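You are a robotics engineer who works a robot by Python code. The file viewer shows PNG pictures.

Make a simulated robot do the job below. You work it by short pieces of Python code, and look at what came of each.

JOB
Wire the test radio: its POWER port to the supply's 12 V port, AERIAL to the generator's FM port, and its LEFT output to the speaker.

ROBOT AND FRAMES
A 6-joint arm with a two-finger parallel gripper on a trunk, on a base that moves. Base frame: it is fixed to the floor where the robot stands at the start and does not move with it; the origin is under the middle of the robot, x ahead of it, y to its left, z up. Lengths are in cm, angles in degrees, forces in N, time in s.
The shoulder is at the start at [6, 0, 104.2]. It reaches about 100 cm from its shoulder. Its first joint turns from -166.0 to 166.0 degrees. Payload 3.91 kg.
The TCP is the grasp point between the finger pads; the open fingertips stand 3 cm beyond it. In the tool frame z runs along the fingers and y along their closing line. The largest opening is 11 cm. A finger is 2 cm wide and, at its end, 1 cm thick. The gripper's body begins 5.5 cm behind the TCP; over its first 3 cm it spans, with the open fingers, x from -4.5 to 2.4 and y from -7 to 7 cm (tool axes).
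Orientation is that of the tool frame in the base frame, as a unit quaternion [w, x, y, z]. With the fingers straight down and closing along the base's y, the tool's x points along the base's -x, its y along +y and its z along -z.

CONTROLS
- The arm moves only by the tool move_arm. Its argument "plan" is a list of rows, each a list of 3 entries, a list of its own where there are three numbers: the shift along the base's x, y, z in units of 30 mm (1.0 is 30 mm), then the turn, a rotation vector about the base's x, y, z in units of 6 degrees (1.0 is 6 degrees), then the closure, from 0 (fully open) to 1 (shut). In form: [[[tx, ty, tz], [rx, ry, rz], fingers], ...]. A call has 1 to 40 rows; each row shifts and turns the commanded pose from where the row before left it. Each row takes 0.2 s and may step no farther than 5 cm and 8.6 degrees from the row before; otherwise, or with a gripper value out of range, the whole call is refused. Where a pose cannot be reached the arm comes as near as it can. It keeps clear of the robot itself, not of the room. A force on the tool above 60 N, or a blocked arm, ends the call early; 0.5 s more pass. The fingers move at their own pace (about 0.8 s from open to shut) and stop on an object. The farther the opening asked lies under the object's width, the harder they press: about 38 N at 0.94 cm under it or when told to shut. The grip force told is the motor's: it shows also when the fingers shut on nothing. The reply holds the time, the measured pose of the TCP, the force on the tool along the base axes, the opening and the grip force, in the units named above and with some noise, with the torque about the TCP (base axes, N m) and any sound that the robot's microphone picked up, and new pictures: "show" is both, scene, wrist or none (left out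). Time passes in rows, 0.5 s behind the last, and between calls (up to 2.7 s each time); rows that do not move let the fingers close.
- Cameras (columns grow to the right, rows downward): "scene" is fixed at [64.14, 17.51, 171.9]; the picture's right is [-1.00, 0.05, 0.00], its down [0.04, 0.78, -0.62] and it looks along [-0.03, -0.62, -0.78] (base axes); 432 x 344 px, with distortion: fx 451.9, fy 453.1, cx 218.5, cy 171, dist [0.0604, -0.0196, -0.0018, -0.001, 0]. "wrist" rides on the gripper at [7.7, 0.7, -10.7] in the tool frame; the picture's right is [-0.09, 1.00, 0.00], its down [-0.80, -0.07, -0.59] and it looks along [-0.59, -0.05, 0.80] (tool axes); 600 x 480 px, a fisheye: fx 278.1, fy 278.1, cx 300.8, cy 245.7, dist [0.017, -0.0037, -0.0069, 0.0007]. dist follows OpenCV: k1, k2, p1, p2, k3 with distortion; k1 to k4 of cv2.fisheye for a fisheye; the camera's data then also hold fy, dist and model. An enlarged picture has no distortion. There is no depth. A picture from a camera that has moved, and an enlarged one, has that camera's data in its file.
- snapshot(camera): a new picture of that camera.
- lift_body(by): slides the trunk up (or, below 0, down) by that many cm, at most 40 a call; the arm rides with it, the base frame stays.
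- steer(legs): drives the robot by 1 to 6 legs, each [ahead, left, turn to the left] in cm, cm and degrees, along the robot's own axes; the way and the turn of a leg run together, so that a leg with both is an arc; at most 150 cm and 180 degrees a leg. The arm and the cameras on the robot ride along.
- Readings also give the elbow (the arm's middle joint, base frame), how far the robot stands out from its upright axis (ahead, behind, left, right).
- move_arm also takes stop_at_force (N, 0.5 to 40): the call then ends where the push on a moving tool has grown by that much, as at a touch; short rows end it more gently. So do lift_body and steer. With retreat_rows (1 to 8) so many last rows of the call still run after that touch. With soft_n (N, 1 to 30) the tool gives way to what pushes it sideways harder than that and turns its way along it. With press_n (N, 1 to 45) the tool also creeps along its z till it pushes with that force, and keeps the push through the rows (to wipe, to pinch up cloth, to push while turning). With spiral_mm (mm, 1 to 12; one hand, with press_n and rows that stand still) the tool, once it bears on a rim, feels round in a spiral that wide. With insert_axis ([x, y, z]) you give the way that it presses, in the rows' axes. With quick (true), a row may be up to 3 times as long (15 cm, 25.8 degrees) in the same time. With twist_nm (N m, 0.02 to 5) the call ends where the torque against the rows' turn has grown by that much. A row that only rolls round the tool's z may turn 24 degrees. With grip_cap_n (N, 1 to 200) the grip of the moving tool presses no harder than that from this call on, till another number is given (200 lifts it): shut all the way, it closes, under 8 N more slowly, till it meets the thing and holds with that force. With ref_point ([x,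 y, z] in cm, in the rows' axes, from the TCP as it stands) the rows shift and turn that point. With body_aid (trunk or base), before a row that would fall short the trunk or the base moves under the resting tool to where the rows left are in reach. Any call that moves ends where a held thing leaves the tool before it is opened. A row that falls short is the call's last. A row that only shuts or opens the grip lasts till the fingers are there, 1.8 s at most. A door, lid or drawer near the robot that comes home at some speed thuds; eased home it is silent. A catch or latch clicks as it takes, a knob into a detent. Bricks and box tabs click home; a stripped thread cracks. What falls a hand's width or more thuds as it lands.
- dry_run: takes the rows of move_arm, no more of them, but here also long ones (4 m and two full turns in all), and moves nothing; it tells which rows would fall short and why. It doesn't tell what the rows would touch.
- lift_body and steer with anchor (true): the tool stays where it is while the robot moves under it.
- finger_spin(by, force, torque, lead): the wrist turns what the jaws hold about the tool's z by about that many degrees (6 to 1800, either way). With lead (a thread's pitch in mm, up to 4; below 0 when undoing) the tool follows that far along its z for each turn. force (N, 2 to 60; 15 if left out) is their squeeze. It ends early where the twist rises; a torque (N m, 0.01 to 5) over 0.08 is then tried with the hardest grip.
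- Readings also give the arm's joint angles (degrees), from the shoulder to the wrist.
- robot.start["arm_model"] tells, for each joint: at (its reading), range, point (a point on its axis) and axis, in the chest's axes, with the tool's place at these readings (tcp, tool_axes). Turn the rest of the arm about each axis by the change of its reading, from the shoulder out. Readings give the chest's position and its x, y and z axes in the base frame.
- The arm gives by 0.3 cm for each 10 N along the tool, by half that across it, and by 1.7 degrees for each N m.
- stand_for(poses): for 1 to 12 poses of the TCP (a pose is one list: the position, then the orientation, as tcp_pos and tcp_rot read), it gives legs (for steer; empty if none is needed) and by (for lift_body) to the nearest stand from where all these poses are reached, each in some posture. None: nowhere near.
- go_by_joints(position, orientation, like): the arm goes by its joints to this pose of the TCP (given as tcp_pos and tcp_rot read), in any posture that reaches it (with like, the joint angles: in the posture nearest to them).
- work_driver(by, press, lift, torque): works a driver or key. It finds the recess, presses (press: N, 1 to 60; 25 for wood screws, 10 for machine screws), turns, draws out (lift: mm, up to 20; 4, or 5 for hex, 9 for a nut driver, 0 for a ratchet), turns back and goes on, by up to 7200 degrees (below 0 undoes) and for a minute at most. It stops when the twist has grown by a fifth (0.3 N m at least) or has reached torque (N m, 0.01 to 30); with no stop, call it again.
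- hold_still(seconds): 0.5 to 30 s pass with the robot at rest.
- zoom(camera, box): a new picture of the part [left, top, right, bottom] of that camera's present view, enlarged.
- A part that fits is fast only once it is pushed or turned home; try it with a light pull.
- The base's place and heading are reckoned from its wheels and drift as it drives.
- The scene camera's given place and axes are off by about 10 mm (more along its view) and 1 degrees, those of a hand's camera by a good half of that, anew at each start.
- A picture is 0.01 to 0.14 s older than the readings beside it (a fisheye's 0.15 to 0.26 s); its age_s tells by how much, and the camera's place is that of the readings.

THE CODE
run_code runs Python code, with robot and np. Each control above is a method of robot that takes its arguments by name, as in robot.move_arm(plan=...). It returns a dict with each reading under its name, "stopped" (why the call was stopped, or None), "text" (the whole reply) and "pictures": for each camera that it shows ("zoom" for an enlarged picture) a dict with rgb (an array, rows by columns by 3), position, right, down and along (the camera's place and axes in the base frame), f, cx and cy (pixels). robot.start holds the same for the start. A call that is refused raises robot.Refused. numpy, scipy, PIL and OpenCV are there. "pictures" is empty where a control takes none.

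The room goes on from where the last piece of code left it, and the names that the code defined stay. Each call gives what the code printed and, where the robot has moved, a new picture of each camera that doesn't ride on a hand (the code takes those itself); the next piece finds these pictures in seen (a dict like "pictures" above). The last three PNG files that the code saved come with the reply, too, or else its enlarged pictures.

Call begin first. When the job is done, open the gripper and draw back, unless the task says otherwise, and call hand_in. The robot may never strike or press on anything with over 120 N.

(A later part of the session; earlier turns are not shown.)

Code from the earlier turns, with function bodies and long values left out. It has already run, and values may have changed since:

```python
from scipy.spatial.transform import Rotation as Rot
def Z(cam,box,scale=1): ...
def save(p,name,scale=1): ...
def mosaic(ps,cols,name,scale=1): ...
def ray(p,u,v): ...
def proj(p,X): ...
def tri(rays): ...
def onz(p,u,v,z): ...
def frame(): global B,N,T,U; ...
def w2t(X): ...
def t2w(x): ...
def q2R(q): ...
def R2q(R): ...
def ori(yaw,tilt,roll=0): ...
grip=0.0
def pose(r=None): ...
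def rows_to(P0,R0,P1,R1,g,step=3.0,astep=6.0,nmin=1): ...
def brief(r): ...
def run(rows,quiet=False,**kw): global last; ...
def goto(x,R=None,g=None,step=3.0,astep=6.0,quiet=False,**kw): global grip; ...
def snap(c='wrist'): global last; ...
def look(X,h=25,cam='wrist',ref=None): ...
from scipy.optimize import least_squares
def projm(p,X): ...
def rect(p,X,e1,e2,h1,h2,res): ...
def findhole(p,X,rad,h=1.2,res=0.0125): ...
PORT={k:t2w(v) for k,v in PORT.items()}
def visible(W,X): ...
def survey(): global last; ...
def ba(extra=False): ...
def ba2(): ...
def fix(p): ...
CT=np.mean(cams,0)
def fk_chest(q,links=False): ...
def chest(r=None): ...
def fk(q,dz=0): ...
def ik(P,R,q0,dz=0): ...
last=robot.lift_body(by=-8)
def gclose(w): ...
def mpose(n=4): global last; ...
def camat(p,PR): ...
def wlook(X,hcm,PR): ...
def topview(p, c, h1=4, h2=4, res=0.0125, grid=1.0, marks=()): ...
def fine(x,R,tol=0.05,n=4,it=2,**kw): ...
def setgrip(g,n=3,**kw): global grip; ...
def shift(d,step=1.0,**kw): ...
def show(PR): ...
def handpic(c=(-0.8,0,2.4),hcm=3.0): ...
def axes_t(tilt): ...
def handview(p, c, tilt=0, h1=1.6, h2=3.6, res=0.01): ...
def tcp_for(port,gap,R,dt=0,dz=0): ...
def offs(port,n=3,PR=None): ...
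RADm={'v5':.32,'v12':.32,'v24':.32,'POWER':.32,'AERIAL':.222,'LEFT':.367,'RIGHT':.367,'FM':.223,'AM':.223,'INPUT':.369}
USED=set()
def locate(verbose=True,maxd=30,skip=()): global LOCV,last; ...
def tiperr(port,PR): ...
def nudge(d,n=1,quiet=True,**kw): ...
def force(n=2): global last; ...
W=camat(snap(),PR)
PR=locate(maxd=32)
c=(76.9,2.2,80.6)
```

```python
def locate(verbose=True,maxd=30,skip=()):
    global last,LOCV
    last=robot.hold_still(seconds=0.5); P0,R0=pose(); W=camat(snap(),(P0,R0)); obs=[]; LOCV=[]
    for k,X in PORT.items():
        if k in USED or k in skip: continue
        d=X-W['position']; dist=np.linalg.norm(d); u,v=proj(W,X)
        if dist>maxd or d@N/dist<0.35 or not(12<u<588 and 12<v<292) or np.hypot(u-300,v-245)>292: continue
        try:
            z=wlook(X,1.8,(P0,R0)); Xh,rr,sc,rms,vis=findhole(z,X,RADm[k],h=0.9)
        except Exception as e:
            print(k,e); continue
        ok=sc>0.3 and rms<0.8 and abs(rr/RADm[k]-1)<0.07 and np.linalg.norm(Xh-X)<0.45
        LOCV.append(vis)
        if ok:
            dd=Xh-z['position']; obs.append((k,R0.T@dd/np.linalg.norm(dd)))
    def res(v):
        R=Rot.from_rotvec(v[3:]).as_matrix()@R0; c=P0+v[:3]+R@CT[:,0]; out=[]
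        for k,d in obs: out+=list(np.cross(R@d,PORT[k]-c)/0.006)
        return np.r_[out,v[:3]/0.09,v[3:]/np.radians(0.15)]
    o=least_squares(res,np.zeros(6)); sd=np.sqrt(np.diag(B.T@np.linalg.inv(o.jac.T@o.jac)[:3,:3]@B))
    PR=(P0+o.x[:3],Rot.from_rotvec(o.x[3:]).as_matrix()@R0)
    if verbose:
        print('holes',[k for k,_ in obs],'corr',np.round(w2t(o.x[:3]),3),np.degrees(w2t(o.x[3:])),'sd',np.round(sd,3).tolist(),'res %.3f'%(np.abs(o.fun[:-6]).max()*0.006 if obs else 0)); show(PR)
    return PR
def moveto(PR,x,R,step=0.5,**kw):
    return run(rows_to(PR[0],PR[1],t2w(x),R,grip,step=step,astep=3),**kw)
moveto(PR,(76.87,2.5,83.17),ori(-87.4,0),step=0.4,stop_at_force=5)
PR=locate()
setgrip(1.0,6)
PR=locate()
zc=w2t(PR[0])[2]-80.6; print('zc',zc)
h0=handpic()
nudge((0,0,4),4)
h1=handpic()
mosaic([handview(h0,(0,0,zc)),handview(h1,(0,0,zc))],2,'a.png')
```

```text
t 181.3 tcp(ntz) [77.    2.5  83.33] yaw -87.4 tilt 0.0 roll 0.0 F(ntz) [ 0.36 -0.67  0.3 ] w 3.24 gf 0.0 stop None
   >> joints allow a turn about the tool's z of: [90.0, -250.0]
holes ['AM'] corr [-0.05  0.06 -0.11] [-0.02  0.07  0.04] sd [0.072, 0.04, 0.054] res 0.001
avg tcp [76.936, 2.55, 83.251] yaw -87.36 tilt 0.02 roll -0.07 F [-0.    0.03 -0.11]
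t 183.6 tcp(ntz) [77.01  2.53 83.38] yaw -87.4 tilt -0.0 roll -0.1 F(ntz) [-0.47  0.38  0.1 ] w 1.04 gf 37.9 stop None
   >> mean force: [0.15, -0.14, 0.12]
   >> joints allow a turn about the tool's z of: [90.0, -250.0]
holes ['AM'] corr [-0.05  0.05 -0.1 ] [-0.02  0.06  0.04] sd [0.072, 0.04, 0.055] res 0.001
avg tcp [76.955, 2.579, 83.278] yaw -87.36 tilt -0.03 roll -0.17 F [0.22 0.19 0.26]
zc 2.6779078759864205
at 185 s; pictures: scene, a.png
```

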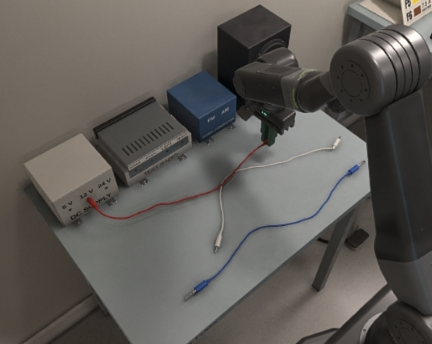

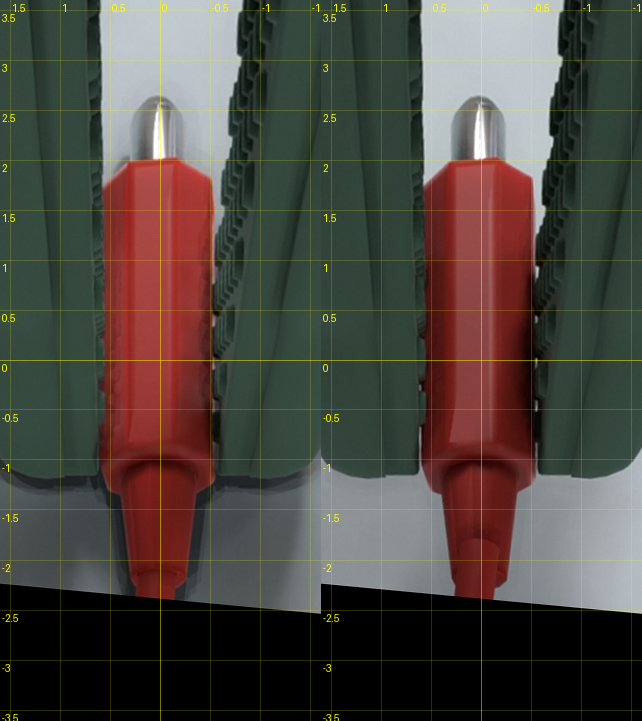

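```python
TIP=np.array([-2.57,0.03,2.62]); zc=2.62
goto((75,10,95),ori(-75,0),step=1.5,quiet=True)
goto((71,22,97),ori(-45,0),step=1.5)
a=snap('scene')
goto((72,32,95),ori(-10,0),step=1.5)
b=snap()
goto((81,33.8,90),ori(0,0),step=1.5)
save(a,'a.png',2); save(b,'b.png',1.5); save(snap(),'c.png',1.5)
```

```text
t 189.6 tcp(ntz) [70.94 21.95 96.79] yaw -45.1 tilt -0.2 roll -0.3 F(ntz) [ 0.46  0.4  -0.3 ] w 1.04 gf 37.6 stop None
   >> joints allow a turn about the tool's z of: [110.0, -230.0]
t 192.1 tcp(ntz) [72.   31.97 95.08] yaw -9.9 tilt 0.0 roll 0.2 F(ntz) [ 0.41  0.19 -0.1 ] w 1.04 gf 38.0 stop None
   >> joints allow a turn about the tool's z of: [130.0, -200.0]
t 194.0 tcp(ntz) [80.82 33.85 89.99] yaw -0.0 tilt -0.1 roll 0.2 F(ntz) [ 0.19  0.23 -0.3 ] w 1.04 gf 38.1 stop None
   >> joints allow a turn about the tool's z of: [150.0, -190.0]
at 194 s; pictures: scene, a.png, b.png, c.png
```

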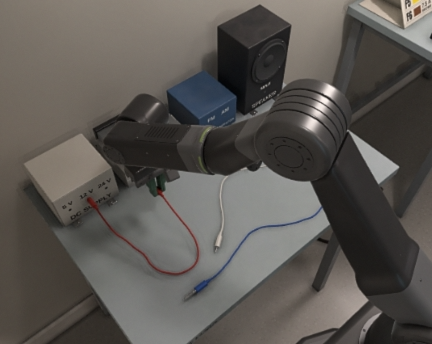

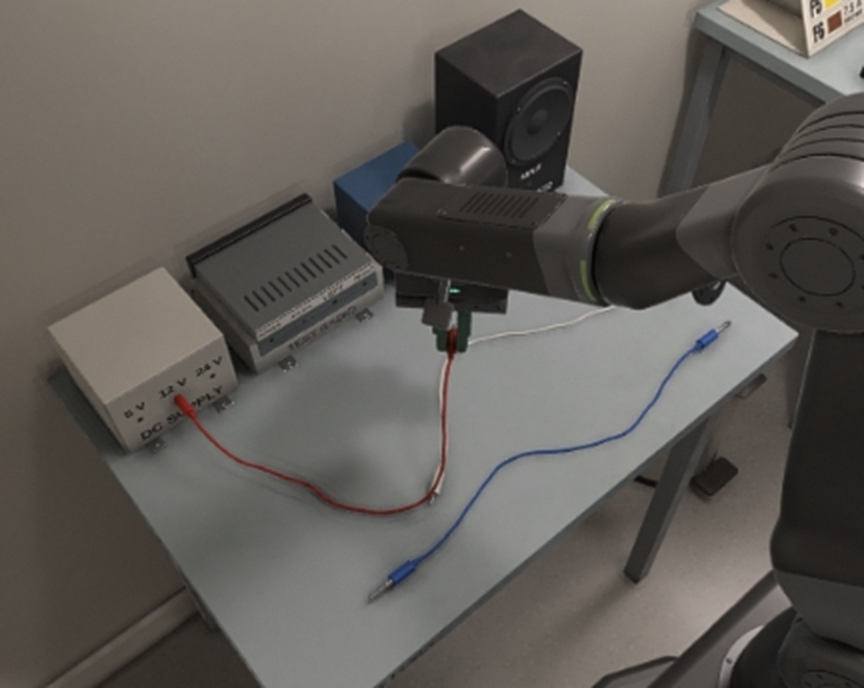

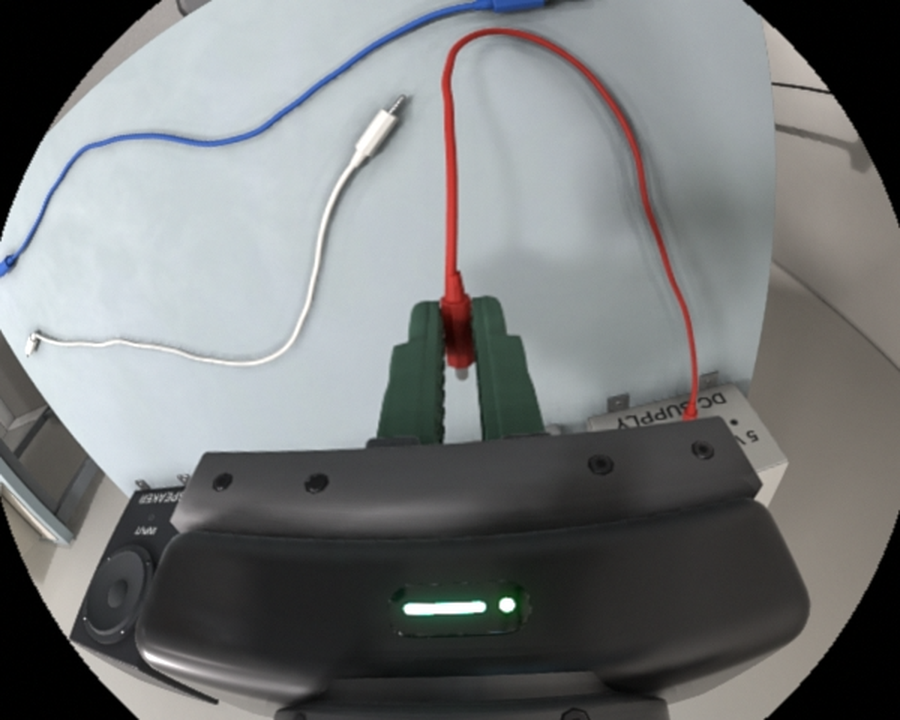

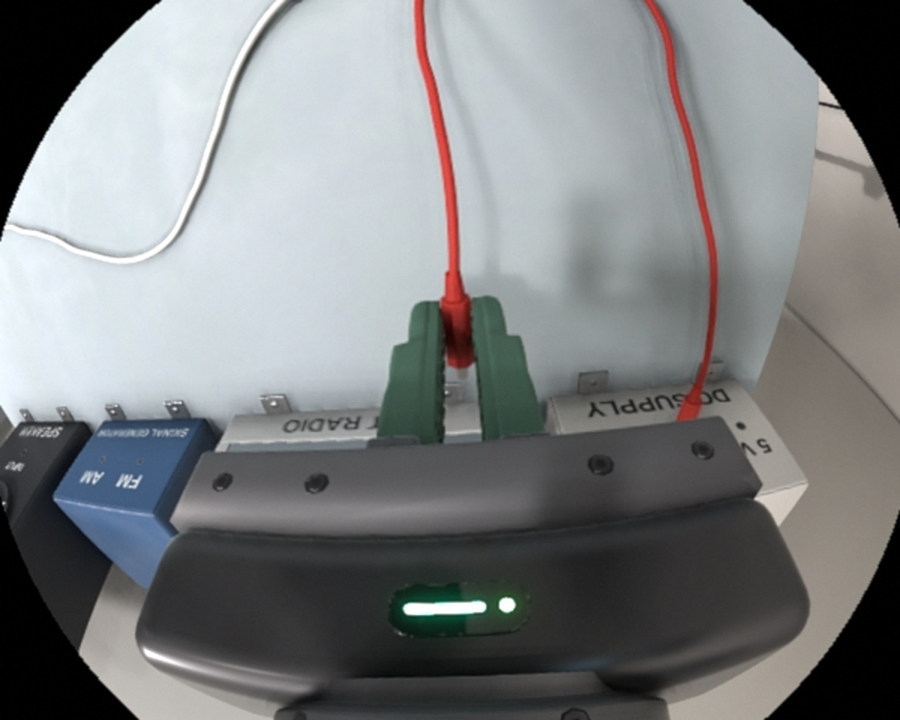

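```python
def align(port,R,gaps=(1.2,0.7,0.3),tol=0.045,tries=4):
    PR=locate(verbose=False)
    for g in gaps:
        moveto(PR,tcp_for(port,g,R),R,step=0.5 if g<1 else 1.0,quiet=True); PR=locate(); d=tiperr(port,PR)
    for i in range(tries):
        if np.hypot(d[1],d[2])<tol: break
        nudge((-0.3,d[1],d[2]),2); nudge((0.3+d[0]-gaps[-1],0,0),2); PR=locate(); d=tiperr(port,PR)
    return PR,d
PR,d=align('POWER',ori(0,0))
h2=handpic()
mosaic([handview(h1,(0,0,zc)),handview(h2,(0,0,zc))],2,'a.png')
```

```text
holes ['v5', 'v24', 'POWER', 'AERIAL', 'LEFT', 'RIGHT'] corr [-0.02  0.1  -0.  ] [-0.15  0.    0.  ] sd [0.008, 0.006, 0.01] res 0.005
avg tcp [86.903, 33.908, 87.557] yaw 0.10 tilt 0.35 roll -0.36 F [-0.13  0.08 -0.09]
   port-tip [1.024, -0.159, 0.045]
holes ['v5', 'v24', 'POWER', 'AERIAL', 'LEFT', 'RIGHT', 'FM'] corr [ 0.01 -0.05 -0.13] [-0.08  0.02  0.02] sd [0.008, 0.004, 0.009] res 0.006
avg tcp [87.191, 33.686, 87.672] yaw 0.12 tilt -0.27 roll -0.07 F [ 0.3   0.3  -0.55]
   port-tip [0.765, 0.049, -0.042]
holes ['v5', 'v24', 'AERIAL', 'LEFT', 'RIGHT'] corr [-0.08  0.05 -0.07] [-0.06  0.02  0.16] sd [0.008, 0.007, 0.009] res 0.002
avg tcp [87.706, 33.705, 87.602] yaw 0.10 tilt 0.09 roll 0.25 F [ 0.21  0.21 -0.37]
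   port-tip [0.233, 0.016, 0.011]
at 199 s; pictures: scene, a.png
```

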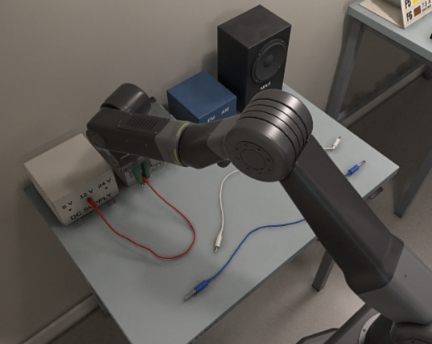

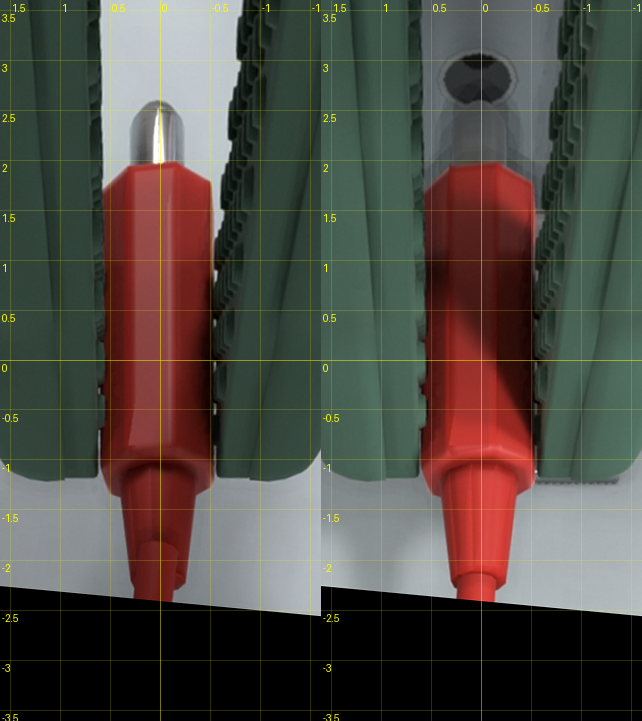

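```python
nudge((d[0]+0.6,0,0),14,quiet=False,stop_at_force=5)
PR=locate(skip=('POWER',)); d=tiperr('POWER',PR)
if d[0]<-0.33:
    nudge((d[0]+1.0+0.25,0,0),16,quiet=False,stop_at_force=15)
    PR=locate(skip=('POWER',)); d=tiperr('POWER',PR)
h2=handpic()
mosaic([handview(h1,(0,0,zc)),handview(h2,(0,0,zc))],2,'a.png')
```

```text
t 200.9 tcp(ntz) [88.11 33.69 87.61] yaw 0.1 tilt 0.2 roll 0.4 F(ntz) [-0.82  1.69  0.9 ] w 1.03 gf 38.3 stop stopped in row 8: the force on the tool changed by as much as was asked; the commanded pose now lies on the row's line, as far along as the tool got
   >> joints allow a turn about the tool's z of: [150.0, -190.0]
   >> stopped in row 8: the force on the tool changed by as much as was asked; the commanded pose now lies on the row's line, as far along as the tool got
holes ['v5', 'v24', 'AERIAL', 'LEFT', 'RIGHT'] corr [-0.09  0.01 -0.  ] [-0.05  0.01  0.13] sd [0.008, 0.007, 0.008] res 0.002
avg tcp [88.001, 33.695, 87.597] yaw 0.22 tilt 0.30 roll 0.35 F [0.44 1.75 1.24]
   port-tip [-0.071, 0.015, 0.007]
at 201 s; pictures: scene, a.png
```

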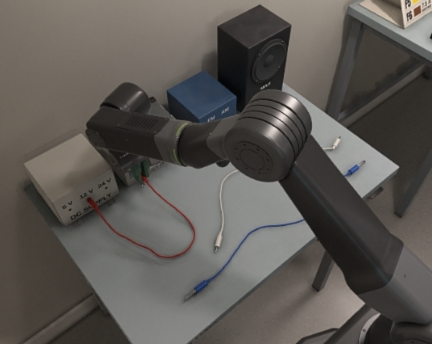

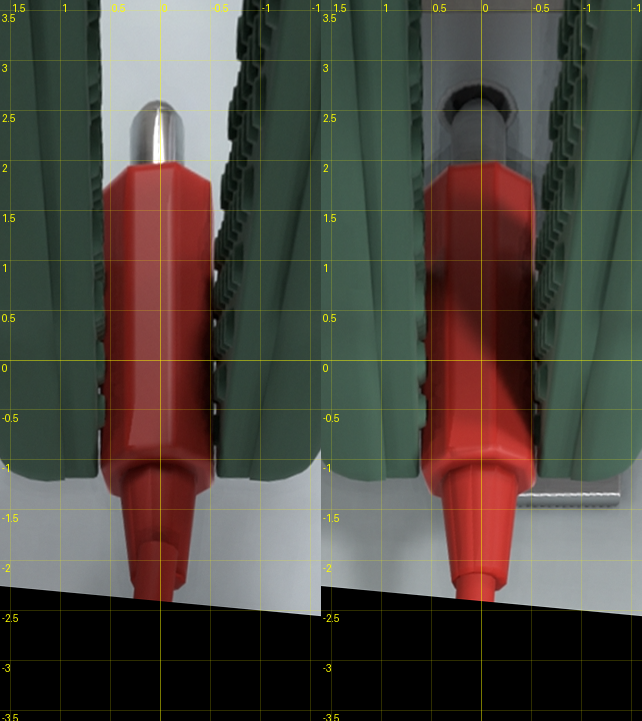

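```python
nudge((0.4,0.04,0.03),8,quiet=False,stop_at_force=9)
PR=locate(skip=('POWER',)); d=tiperr('POWER',PR); print(last['wrist_torque'])
h2=handpic()
mosaic([handview(h1,(0,0,zc)),handview(h2,(0,0,zc))],2,'a.png')
```

```text
t 203.3 tcp(ntz) [88.38 33.62 87.6 ] yaw 0.2 tilt -0.2 roll 0.4 F(ntz) [-4.99  1.46  0.7 ] w 1.03 gf 38.2 stop None
   >> joints allow a turn about the tool's z of: [150.0, -190.0]
holes ['v5', 'v24', 'AERIAL', 'LEFT', 'RIGHT'] corr [-0.04  0.09  0.03] [-0.11  0.   -0.02] sd [0.008, 0.007, 0.007] res 0.006
avg tcp [88.346, 33.707, 87.627] yaw 0.17 tilt -0.20 roll 0.31 F [-5.19  0.57  1.24]
   port-tip [-0.393, 0.008, -0.001]
[0.09, 0.02, 0.04]
at 204 s; pictures: scene, a.png
```

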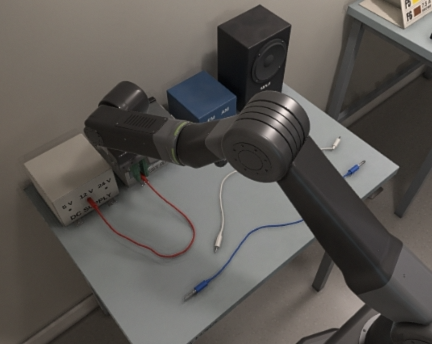

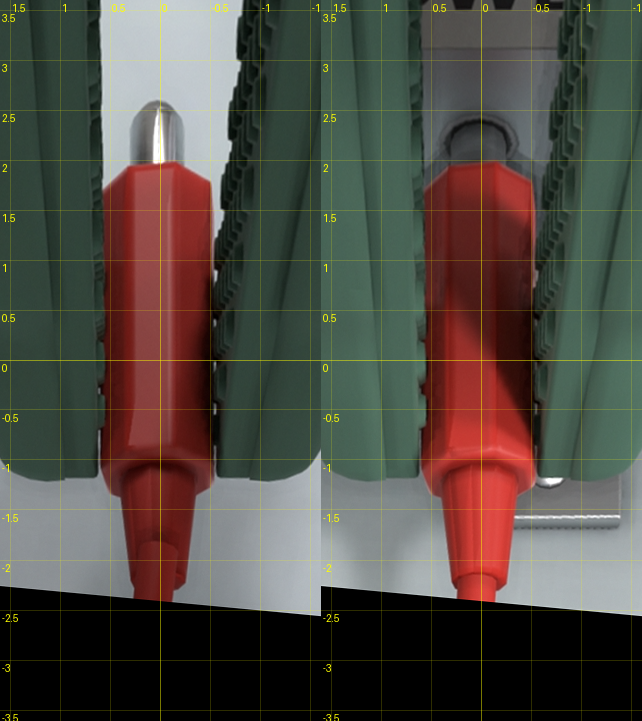

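```python
nudge((0.75,0,0),15,quiet=False,stop_at_force=12)
PR=locate(skip=('POWER',)); d=tiperr('POWER',PR); print(last['wrist_torque'])
h2=handpic()
mosaic([handview(h1,(0,0,zc)),handview(h2,(0,0,zc))],2,'a.png')
```

```text
t 207.1 tcp(ntz) [88.9  33.61 87.65] yaw 0.3 tilt -0.6 roll 0.4 F(ntz) [-8.78 -0.36  0.7 ] w 1.03 gf 38.0 stop None
   >> joints allow a turn about the tool's z of: [150.0, -190.0]
   >> heard: snap
holes ['v5', 'v24', 'AERIAL', 'LEFT', 'RIGHT'] corr [ 0.02  0.11 -0.01] [-0.14 -0.   -0.22] sd [0.008, 0.007, 0.006] res 0.005
avg tcp [88.936, 33.715, 87.642] yaw 0.13 tilt -0.55 roll 0.23 F [-8.8  -0.38  1.25]
   port-tip [-0.967, 0.005, 0.0]
[0.18, 0.16, 0.03]
at 208 s; pictures: scene, a.png
```

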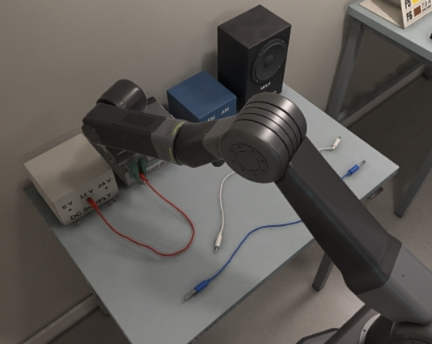

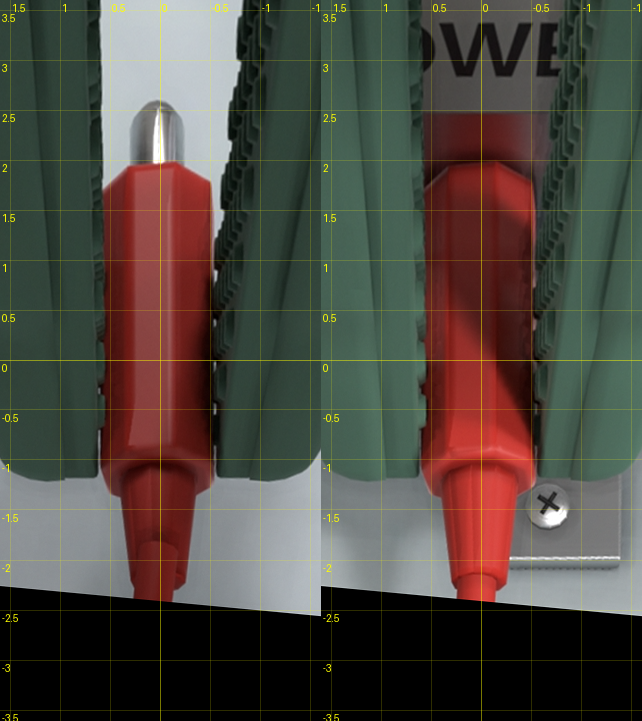

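```python
def pulltest(port,fmax=1.5):
    PR=locate(verbose=False,skip=(port,)); d0=w2t(PORT[port]-(PR[0]+PR[1]@TIP))
    for i in range(10):
        nudge((-0.06,0,0)); F=force(1)
        if F[0]>fmax: break
    PR=locate(verbose=False,skip=(port,)); d1=w2t(PORT[port]-(PR[0]+PR[1]@TIP))
    print('pull',F,'depth before/after',round(-d0[0],3),round(-d1[0],3))
    for i in range(5):
        nudge((0.07,0,0)); F=force(1)
        if F[0]<-0.8: break
    print('rest',F)
pulltest('POWER')
setgrip(gclose(2.8),5)
USED.add('POWER')
nudge((-0.5,0,6),6)
goto((70,29,94),ori(60,0),g=gclose(3.2),quiet=True)
goto((64.3,29.5,90),ori(130,0))
PR=locate()
c=(64.3,29.6,80.6); save(topview(wlook(t2w(c),6,PR),c,5,5,res=0.0125),'a.png')
save(snap(),'b.png',1.5)
```

```text
pull [ 4.33 -0.28 -0.54] depth before/after 0.967 0.974
rest [-0.97  0.21  0.37]
t 217.7 tcp(ntz) [89.01 33.68 87.65] yaw 0.1 tilt 0.0 roll 0.3 F(ntz) [-0.01  0.78 -0.2 ] w 2.83 gf 0.0 stop None
   >> mean force: [-0.12, 0.18, 0.28]
   >> joints allow a turn about the tool's z of: [150.0, -190.0]
t 225.0 tcp(ntz) [64.27 29.57 90.02] yaw 129.7 tilt -0.2 roll 0.1 F(ntz) [0.19 0.23 0.1 ] w 3.14 gf 0.0 stop None
   >> joints allow a turn about the tool's z of: [270.0, -70.0]
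holes [] corr [0. 0. 0.] [0. 0. 0.] sd [0.09, 0.09, 0.09] res 0.000
avg tcp [64.287, 29.575, 90.01] yaw 129.66 tilt -0.18 roll 0.15 F [-0.09 -0.    0.18]
at 225 s; pictures: scene, a.png, b.png
```

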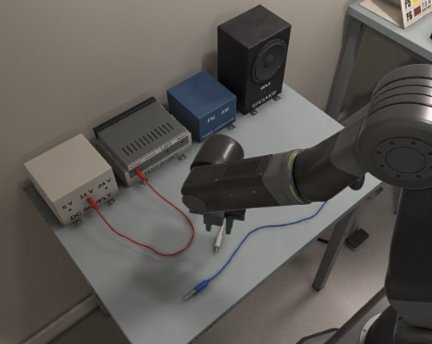

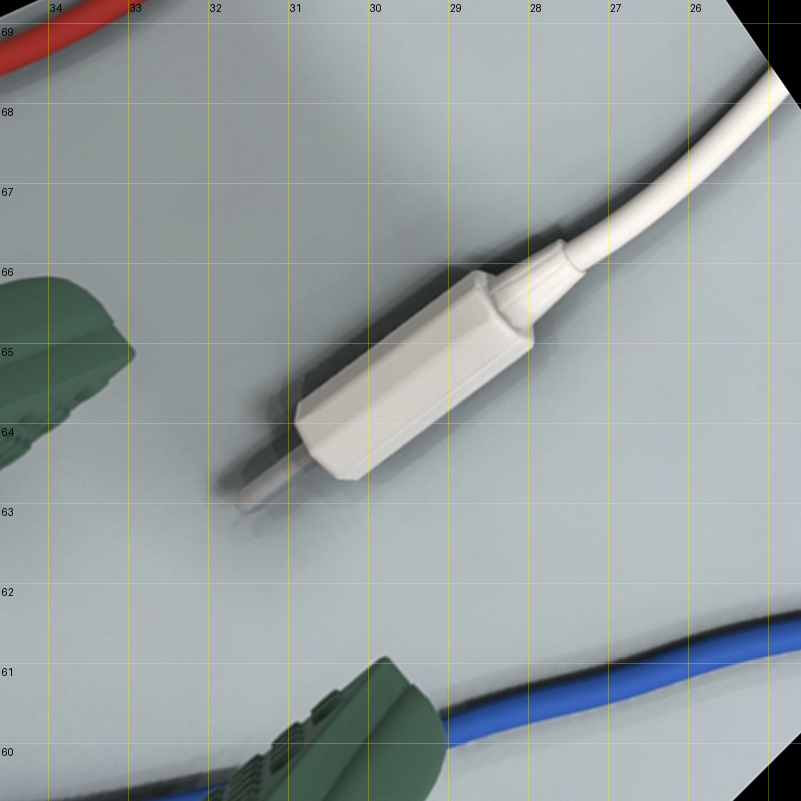

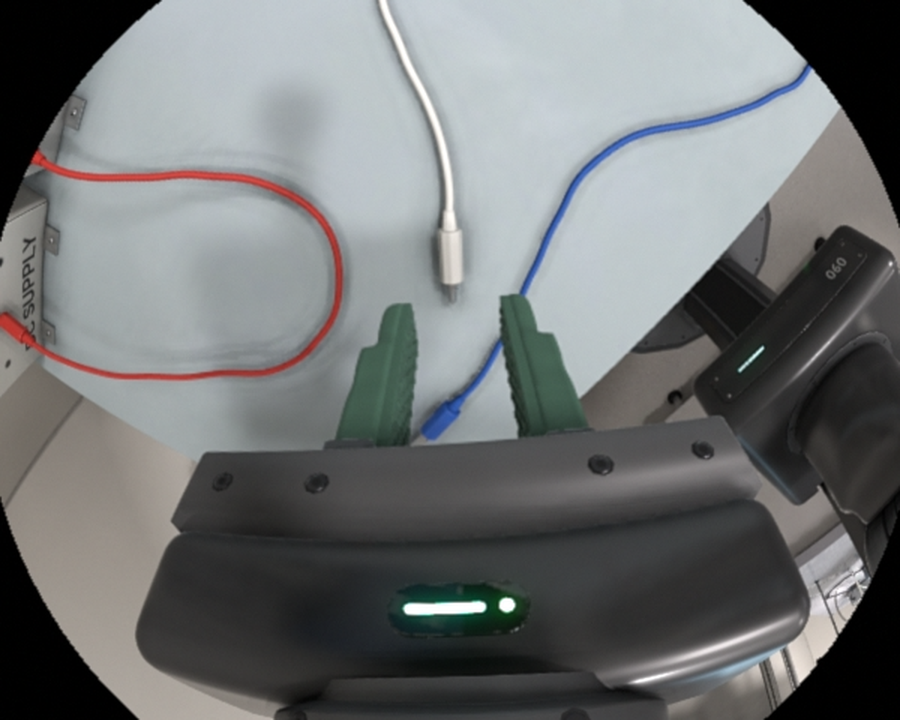

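```python
def pick(c,yaw,rad,PR,tilt=0,back=0.25):
    global h0,h1,zc
    R=ori(yaw,tilt); f=np.array([np.cos(np.radians(yaw)),np.sin(np.radians(yaw))]); g=np.array(c)-back*f
    moveto(PR,(g[0],g[1],84.2),R,step=1.0,quiet=True)
    PR=locate(); 
    moveto(PR,(g[0],g[1],83.5),R,step=0.35,quiet=True)
    nudge((0,0,-0.9),18,quiet=False,stop_at_force=3)
    print('F',force())
    setgrip(1.0,6); print('F',force()); PR=locate()
    zc=3.0-rad; h0=handpic()
    nudge((0,0,4),4); h1=handpic()
    mosaic([handview(h0,(0,0,zc),h2=4.5),handview(h1,(0,0,zc),h2=4.5)],2,'a.png')
pick((64.61,29.40),127.0,0.59,PR)
```

```text
holes [] corr [0. 0. 0.] [0. 0. 0.] sd [0.09, 0.09, 0.09] res 0.000
avg tcp [64.898, 29.234, 84.05] yaw 127.46 tilt -0.09 roll 0.07 F [ 0.14 -0.36  0.4 ]
t 231.7 tcp(ntz) [64.76 29.19 82.98] yaw 126.9 tilt -0.0 roll 0.2 F(ntz) [-0.71 -1.35  0.8 ] w 3.14 gf 0.1 stop stopped in row 15: the force on the tool changed by as much as was asked; the commanded pose now lies on the row's line, as far along as the tool got
   >> joints allow a turn about the tool's z of: [270.0, -70.0]
   >> stopped in row 15: the force on the tool changed by as much as was asked; the commanded pose now lies on the row's line, as far along as the tool got
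F [0.23 0.03 0.24]
t 234.5 tcp(ntz) [64.71 29.17 82.98] yaw 127.0 tilt 0.1 roll -0.1 F(ntz) [ 0.64 -0.    2.2 ] w 1.02 gf 38.1 stop None
   >> mean force: [-0.22, -0.06, 2.02]
   >> joints allow a turn about the tool's z of: [270.0, -70.0]
F [-0.21  0.23  2.32]
holes [] corr [0. 0. 0.] [0. 0. 0.] sd [0.09, 0.09, 0.09] res 0.000
avg tcp [64.714, 29.165, 82.98] yaw 126.96 tilt 0.09 roll -0.07 F [-0.41 -0.19  2.61]
at 237 s; pictures: scene, a.png
```

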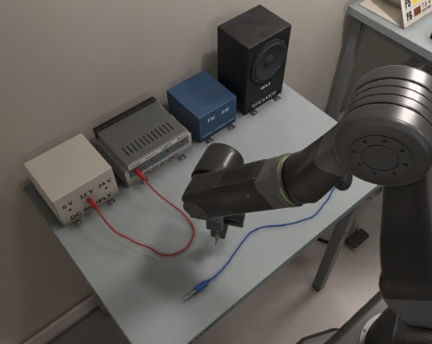

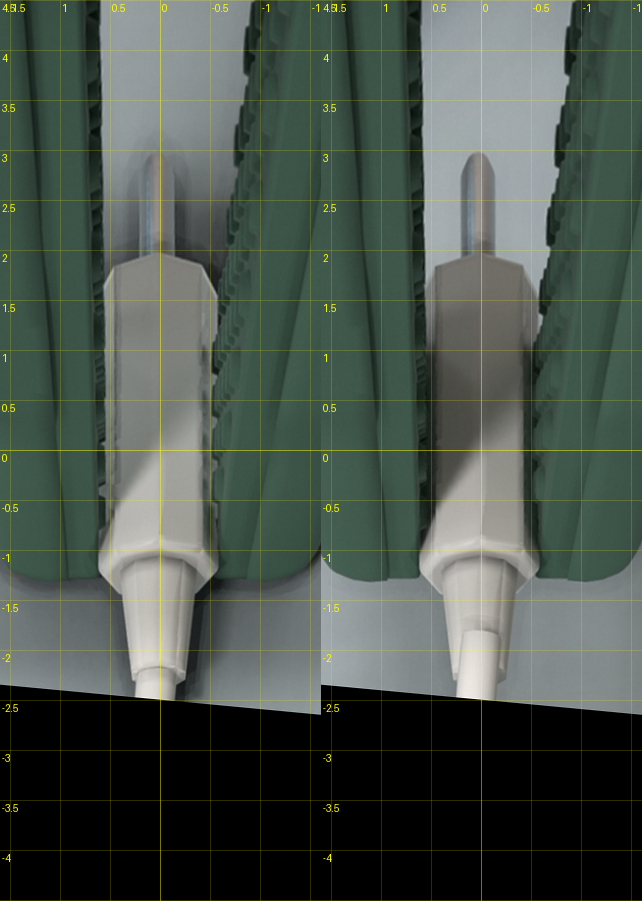

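```python
TIP=np.array([-2.94,0.035,2.42]); zc=2.42
goto((68,28,91),ori(90,0),step=1.5,quiet=True)
goto((76,27.5,91),ori(30,0),step=1.5,quiet=True)
goto((83,29,88.5),ori(0,0),step=1.5)
save(snap(),'b.png',1.5)
PR,d=align('AERIAL',ori(0,0),tol=0.04)
h2=handpic()
mosaic([handview(h1,(0,0,zc),h2=4),handview(h2,(0,0,zc),h2=4)],2,'a.png')
```

```text
t 243.4 tcp(ntz) [83.1  28.86 88.48] yaw 0.1 tilt 0.1 roll 0.0 F(ntz) [ 0.02  0.5  -1.  ] w 1.02 gf 38.0 stop None
   >> joints allow a turn about the tool's z of: [150.0, -190.0]
holes ['v5', 'v24', 'AERIAL', 'LEFT', 'RIGHT', 'FM'] corr [0.01 0.12 0.02] [ 0.01 -0.01  0.05] sd [0.007, 0.005, 0.012] res 0.005
avg tcp [86.21, 29.137, 87.299] yaw 0.14 tilt 0.11 roll 0.06 F [ 0.08 -0.53 -0.01]
   port-tip [1.353, -0.115, 0.111]
holes ['v5', 'v24', 'AERIAL', 'LEFT', 'RIGHT', 'FM'] corr [-0.05 -0.15 -0.18] [-0.03  0.04  0.06] sd [0.007, 0.005, 0.01] res 0.002
avg tcp [86.882, 29.017, 87.473] yaw -0.35 tilt 0.07 roll 0.01 F [ 0.08 -0.38 -0.13]
   port-tip [0.682, 0.033, -0.061]
holes ['v5', 'v24', 'AERIAL', 'LEFT', 'RIGHT', 'FM'] corr [ 0.01  0.08 -0.07] [-0.03  0.01  0.05] sd [0.007, 0.005, 0.009] res 0.008
avg tcp [87.33, 29.052, 87.346] yaw 0.15 tilt -0.01 roll -0.03 F [ 0.07 -0.16 -0.23]
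   port-tip [0.238, -0.026, 0.071]
holes ['v5', 'v24', 'LEFT', 'RIGHT', 'FM', 'AM'] corr [-0.05 -0.08 -0.05] [-0.01  0.01  0.06] sd [0.007, 0.006, 0.009] res 0.007
avg tcp [87.293, 28.975, 87.518] yaw 0.15 tilt -0.01 roll -0.01 F [ 0.3   0.02 -0.27]
   port-tip [0.276, 0.05, -0.102]
holes ['v5', 'v24', 'AERIAL', 'LEFT', 'RIGHT', 'FM', 'AM'] corr [ 0.05  0.1  -0.1 ] [-0.02  0.01  0.06] sd [0.007, 0.004, 0.009] res 0.004
avg tcp [87.233, 29.022, 87.403] yaw 0.15 tilt -0.01 roll -0.02 F [ 0.32 -0.34 -0.15]
   port-tip [0.335, 0.003, 0.013]
at 252 s; pictures: scene, b.png, a.png
```

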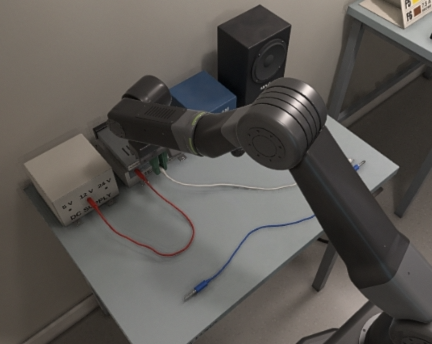

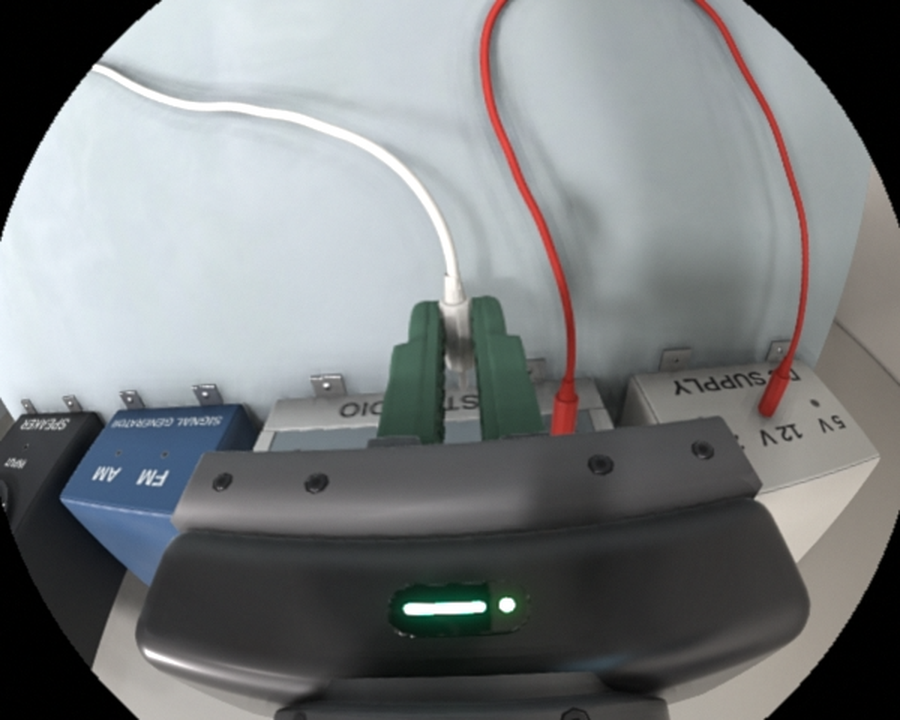

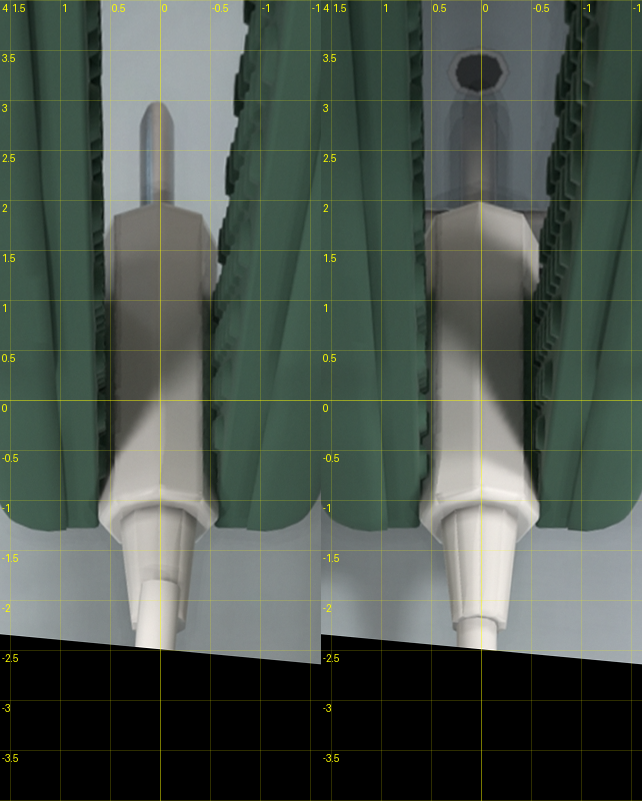

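```python
def feed(port,dist,fstop,lat=(0,0),per=0.05):
    global h2
    nudge((dist,lat[0],lat[1]),int(min(40,max(2,round(dist/per)))),quiet=False,stop_at_force=fstop)
    PR=locate(skip=(port,)); d=tiperr(port,PR); print('torque',w2t(last['wrist_torque']))
    return PR,d
def cmp(h2len=4,tilt=0,c=None):
    global h2
    h2=handpic() if c is None else handpic(c,4.5)
    cc=(0,0,zc) if c is None else c
    mosaic([handview(h1,cc,tilt,h2=h2len),handview(h2,cc,tilt,h2=h2len)],2,'a.png')
PR,d=feed('AERIAL',d[0]+0.6,7); cmp()
```

```text
t 255.9 tcp(ntz) [88.16 29.08 87.44] yaw 0.1 tilt -0.1 roll -0.0 F(ntz) [-3.11  0.45  0.6 ] w 1.02 gf 37.9 stop None
   >> joints allow a turn about the tool's z of: [150.0, -180.0]
holes ['v5', 'v24', 'LEFT', 'RIGHT', 'FM'] corr [ 0.01 -0.06 -0.05] [0.05 0.   0.09] sd [0.007, 0.006, 0.007] res 0.004
avg tcp [88.164, 29.02, 87.391] yaw 0.18 tilt -0.11 roll 0.00 F [-3.24  0.22  0.08]
   port-tip [-0.592, 0.003, 0.031]
torque [-0.02  0.1   0.03]
at 257 s; pictures: scene, a.png
```

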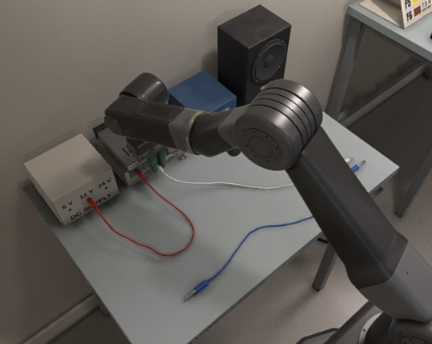

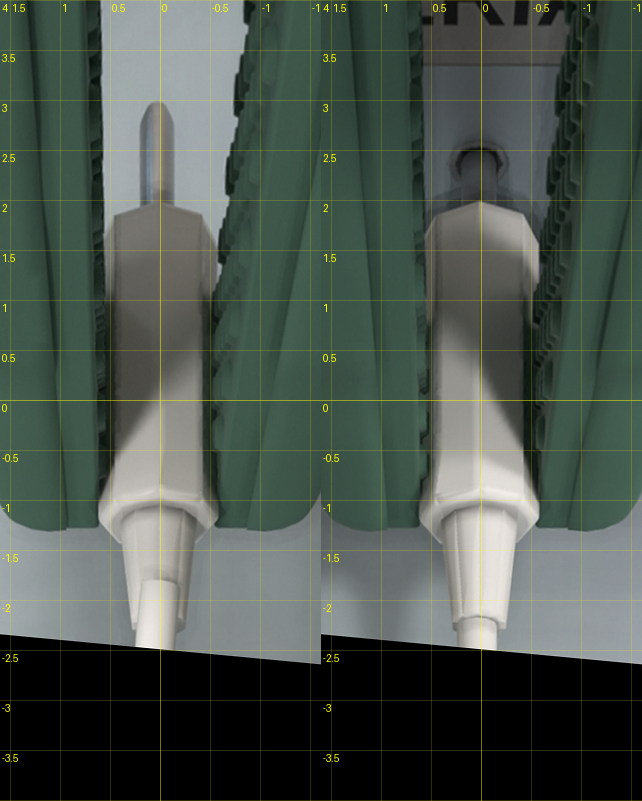

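```python
PR,d=feed('AERIAL',1.4+d[0]+0.22,12); cmp()
```

```text
t 260.9 tcp(ntz) [88.95 28.95 87.49] yaw 0.1 tilt -0.4 roll 0.1 F(ntz) [-9.38  0.65  1.2 ] w 1.02 gf 38.8 stop None
   >> joints allow a turn about the tool's z of: [150.0, -180.0]
   >> heard: snap
holes ['v24', 'LEFT', 'RIGHT', 'FM'] corr [-0.01  0.07 -0.08] [-0.04  0.01  0.15] sd [0.008, 0.007, 0.007] res 0.005
avg tcp [88.941, 29.021, 87.406] yaw 0.24 tilt -0.42 roll 0.02 F [-9.13  0.52  1.41]
   port-tip [-1.355, -0.002, 0.032]
torque [0.01 0.19 0.02]
at 261 s; pictures: scene, a.png
```

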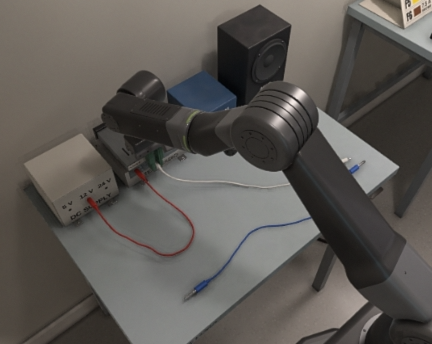

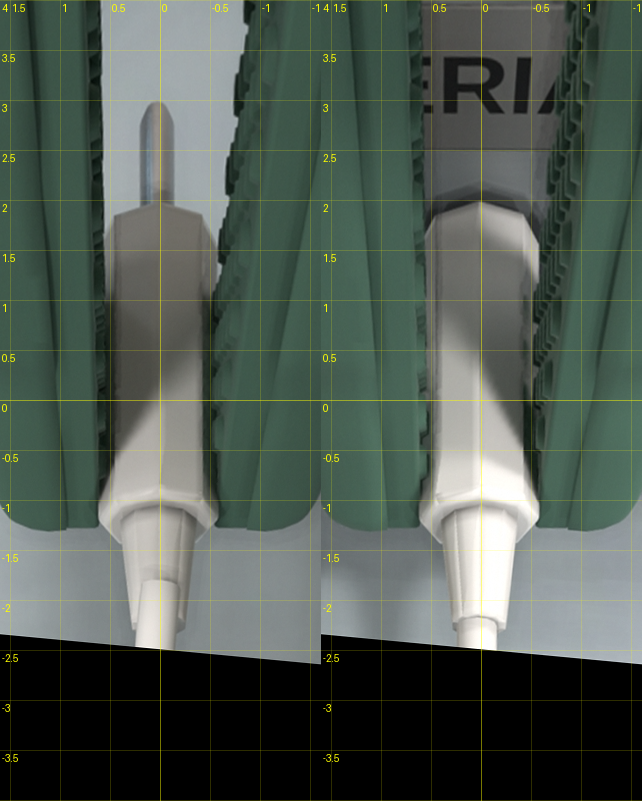

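```python
pulltest('AERIAL',1.0)
setgrip(gclose(2.6),5)
USED.add('AERIAL')
nudge((-0.5,0,6),6)
goto((72,15,96),ori(-20,0),g=gclose(3.2),quiet=True)
goto((66,-4,93),ori(-60,0))
PR=mpose(1); W=camat(snap(),PR); save(topview(W,(66,-3,80.5),18,14,0.04,2),'b.png'); save(W,'a.png',1.5)
```

```text
pull [ 2.73  1.64 -1.09] depth before/after 1.355 1.358
rest [-1.23  1.01 -0.64]
t 271.6 tcp(ntz) [88.97 28.92 87.48] yaw 0.2 tilt -0.0 roll 0.1 F(ntz) [ 0.56  0.06 -1.3 ] w 2.65 gf 0.1 stop None
   >> mean force: [0.31, 0.41, -0.06]
   >> joints allow a turn about the tool's z of: [150.0, -180.0]
t 278.3 tcp(ntz) [66.3  -4.07 92.93] yaw -59.9 tilt 0.1 roll 0.2 F(ntz) [-0.44  0.1  -0.1 ] w 3.26 gf 0.1 stop None
   >> joints allow a turn about the tool's z of: [130.0, -210.0]
at 279 s; pictures: scene, b.png, a.png
```

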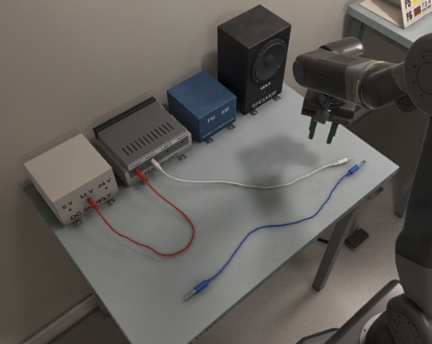

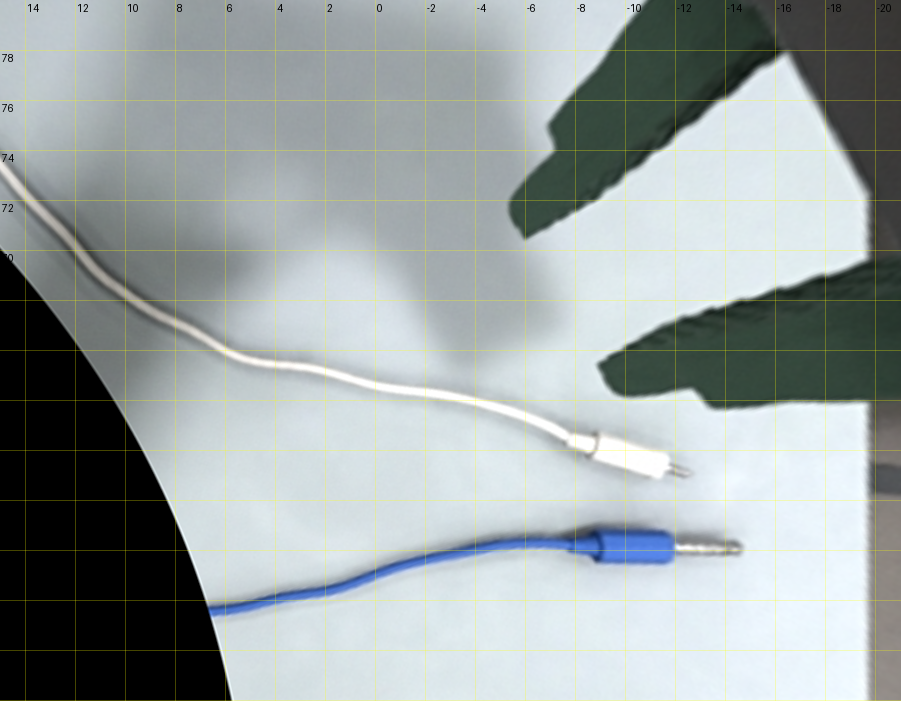

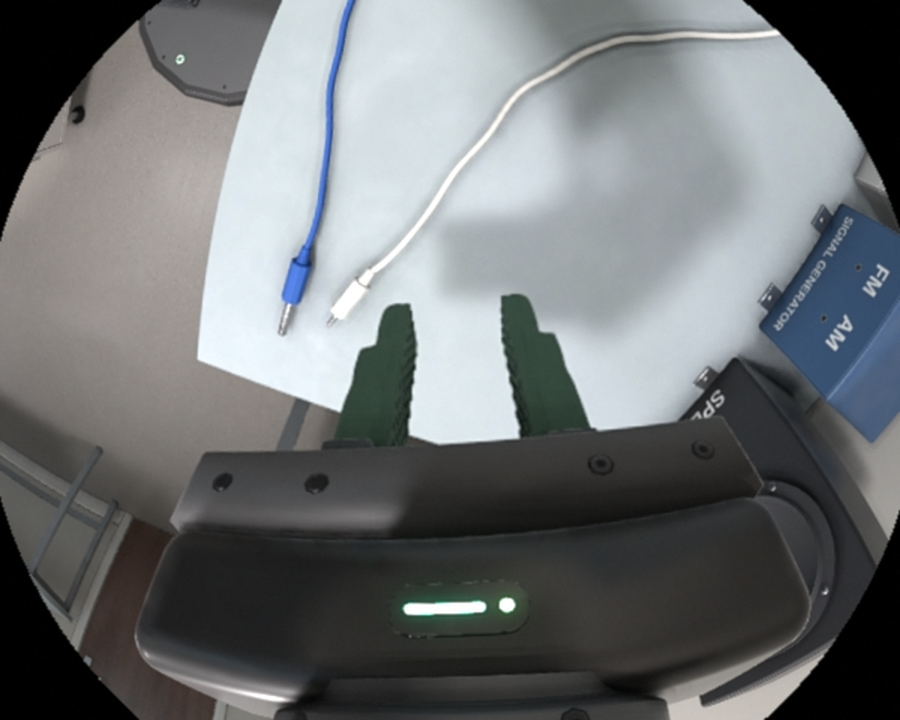

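```python
goto((61.9,-10,86.5),ori(-105,0),g=gclose(2.3),step=2)
PR=locate()
c=(61.3,-10.2,80.6); save(topview(wlook(t2w(c),6,PR),c,5,5,res=0.0125),'a.png'); print(last['joint angles'])
```

```text
t 280.8 tcp(ntz) [61.77 -9.8  86.55] yaw -105.0 tilt -0.3 roll -0.2 F(ntz) [-0.28  0.61 -0.2 ] w 2.33 gf 0.1 stop None
   >> joints allow a turn about the tool's z of: [90.0, -250.0]
holes [] corr [0. 0. 0.] [0. 0. 0.] sd [0.09, 0.09, 0.09] res 0.000
avg tcp [61.796, -9.78, 86.58] yaw -104.85 tilt -0.14 roll -0.09 F [ 0.08  0.23 -0.32]
[25.9, 36.4, 0.0, 93.0, 0.1, 50.6, 78.2]
at 281 s; pictures: scene, a.png
```

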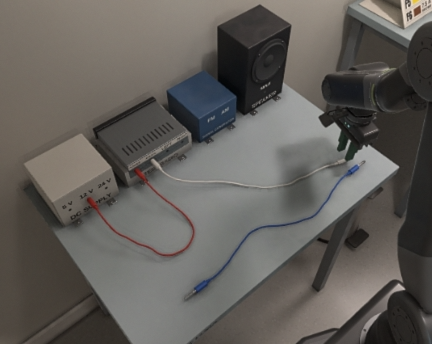

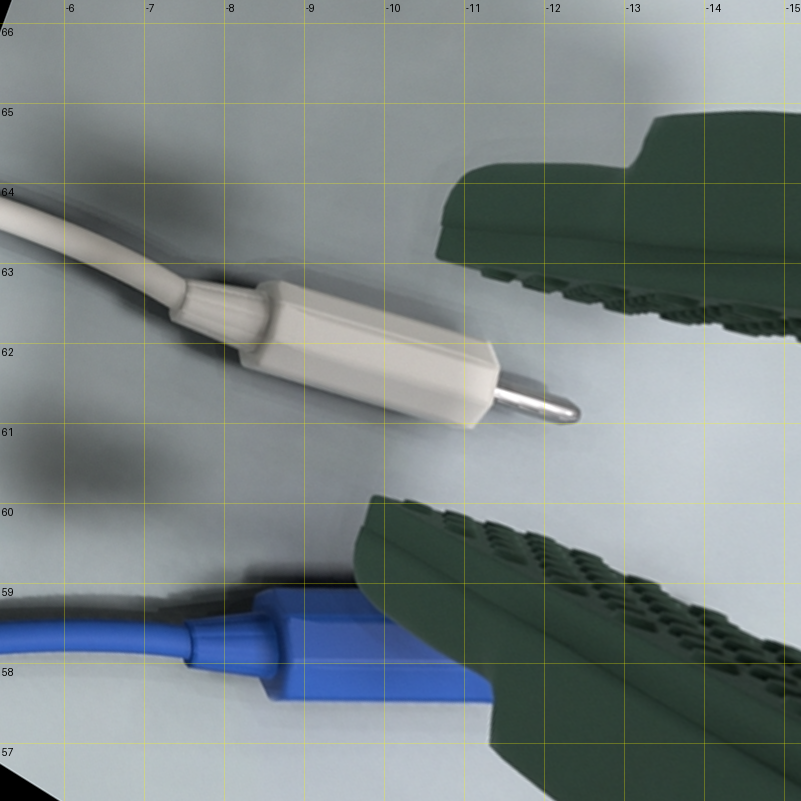

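```python
pick((61.87,-9.74),-106.4,0.59,PR)
```

```text
holes [] corr [0. 0. 0.] [0. 0. 0.] sd [0.09, 0.09, 0.09] res 0.000
avg tcp [62.011, -9.928, 84.38] yaw -106.72 tilt 0.07 roll 0.34 F [0.06 0.04 0.03]
t 286.2 tcp(ntz) [61.79 -9.23 83.04] yaw -106.2 tilt -0.2 roll -0.3 F(ntz) [ 0.09 -0.2   0.1 ] w 2.33 gf 0.0 stop stopped in row 10: the force on the tool changed by as much as was asked; the commanded pose now lies on the row's line, as far along as the tool got
   >> joints allow a turn about the tool's z of: [90.0, -250.0]
   >> stopped in row 10: the force on the tool changed by as much as was asked; the commanded pose now lies on the row's line, as far along as the tool got
F [ 0.06  0.06 -0.17]
t 289.0 tcp(ntz) [61.82 -9.24 83.07] yaw -106.2 tilt -0.2 roll -0.4 F(ntz) [ 0.15 -0.77  2.3 ] w 1.04 gf 38.0 stop None
   >> mean force: [-0.09, 0.26, 1.27]
   >> joints allow a turn about the tool's z of: [90.0, -250.0]
F [0.06 0.02 1.83]
holes [] corr [0. 0. 0.] [0. 0. 0.] sd [0.09, 0.09, 0.09] res 0.000
avg tcp [61.811, -9.252, 83.07] yaw -106.25 tilt -0.20 roll -0.43 F [-0.07  0.12  2.08]
at 292 s; pictures: scene, a.png
```

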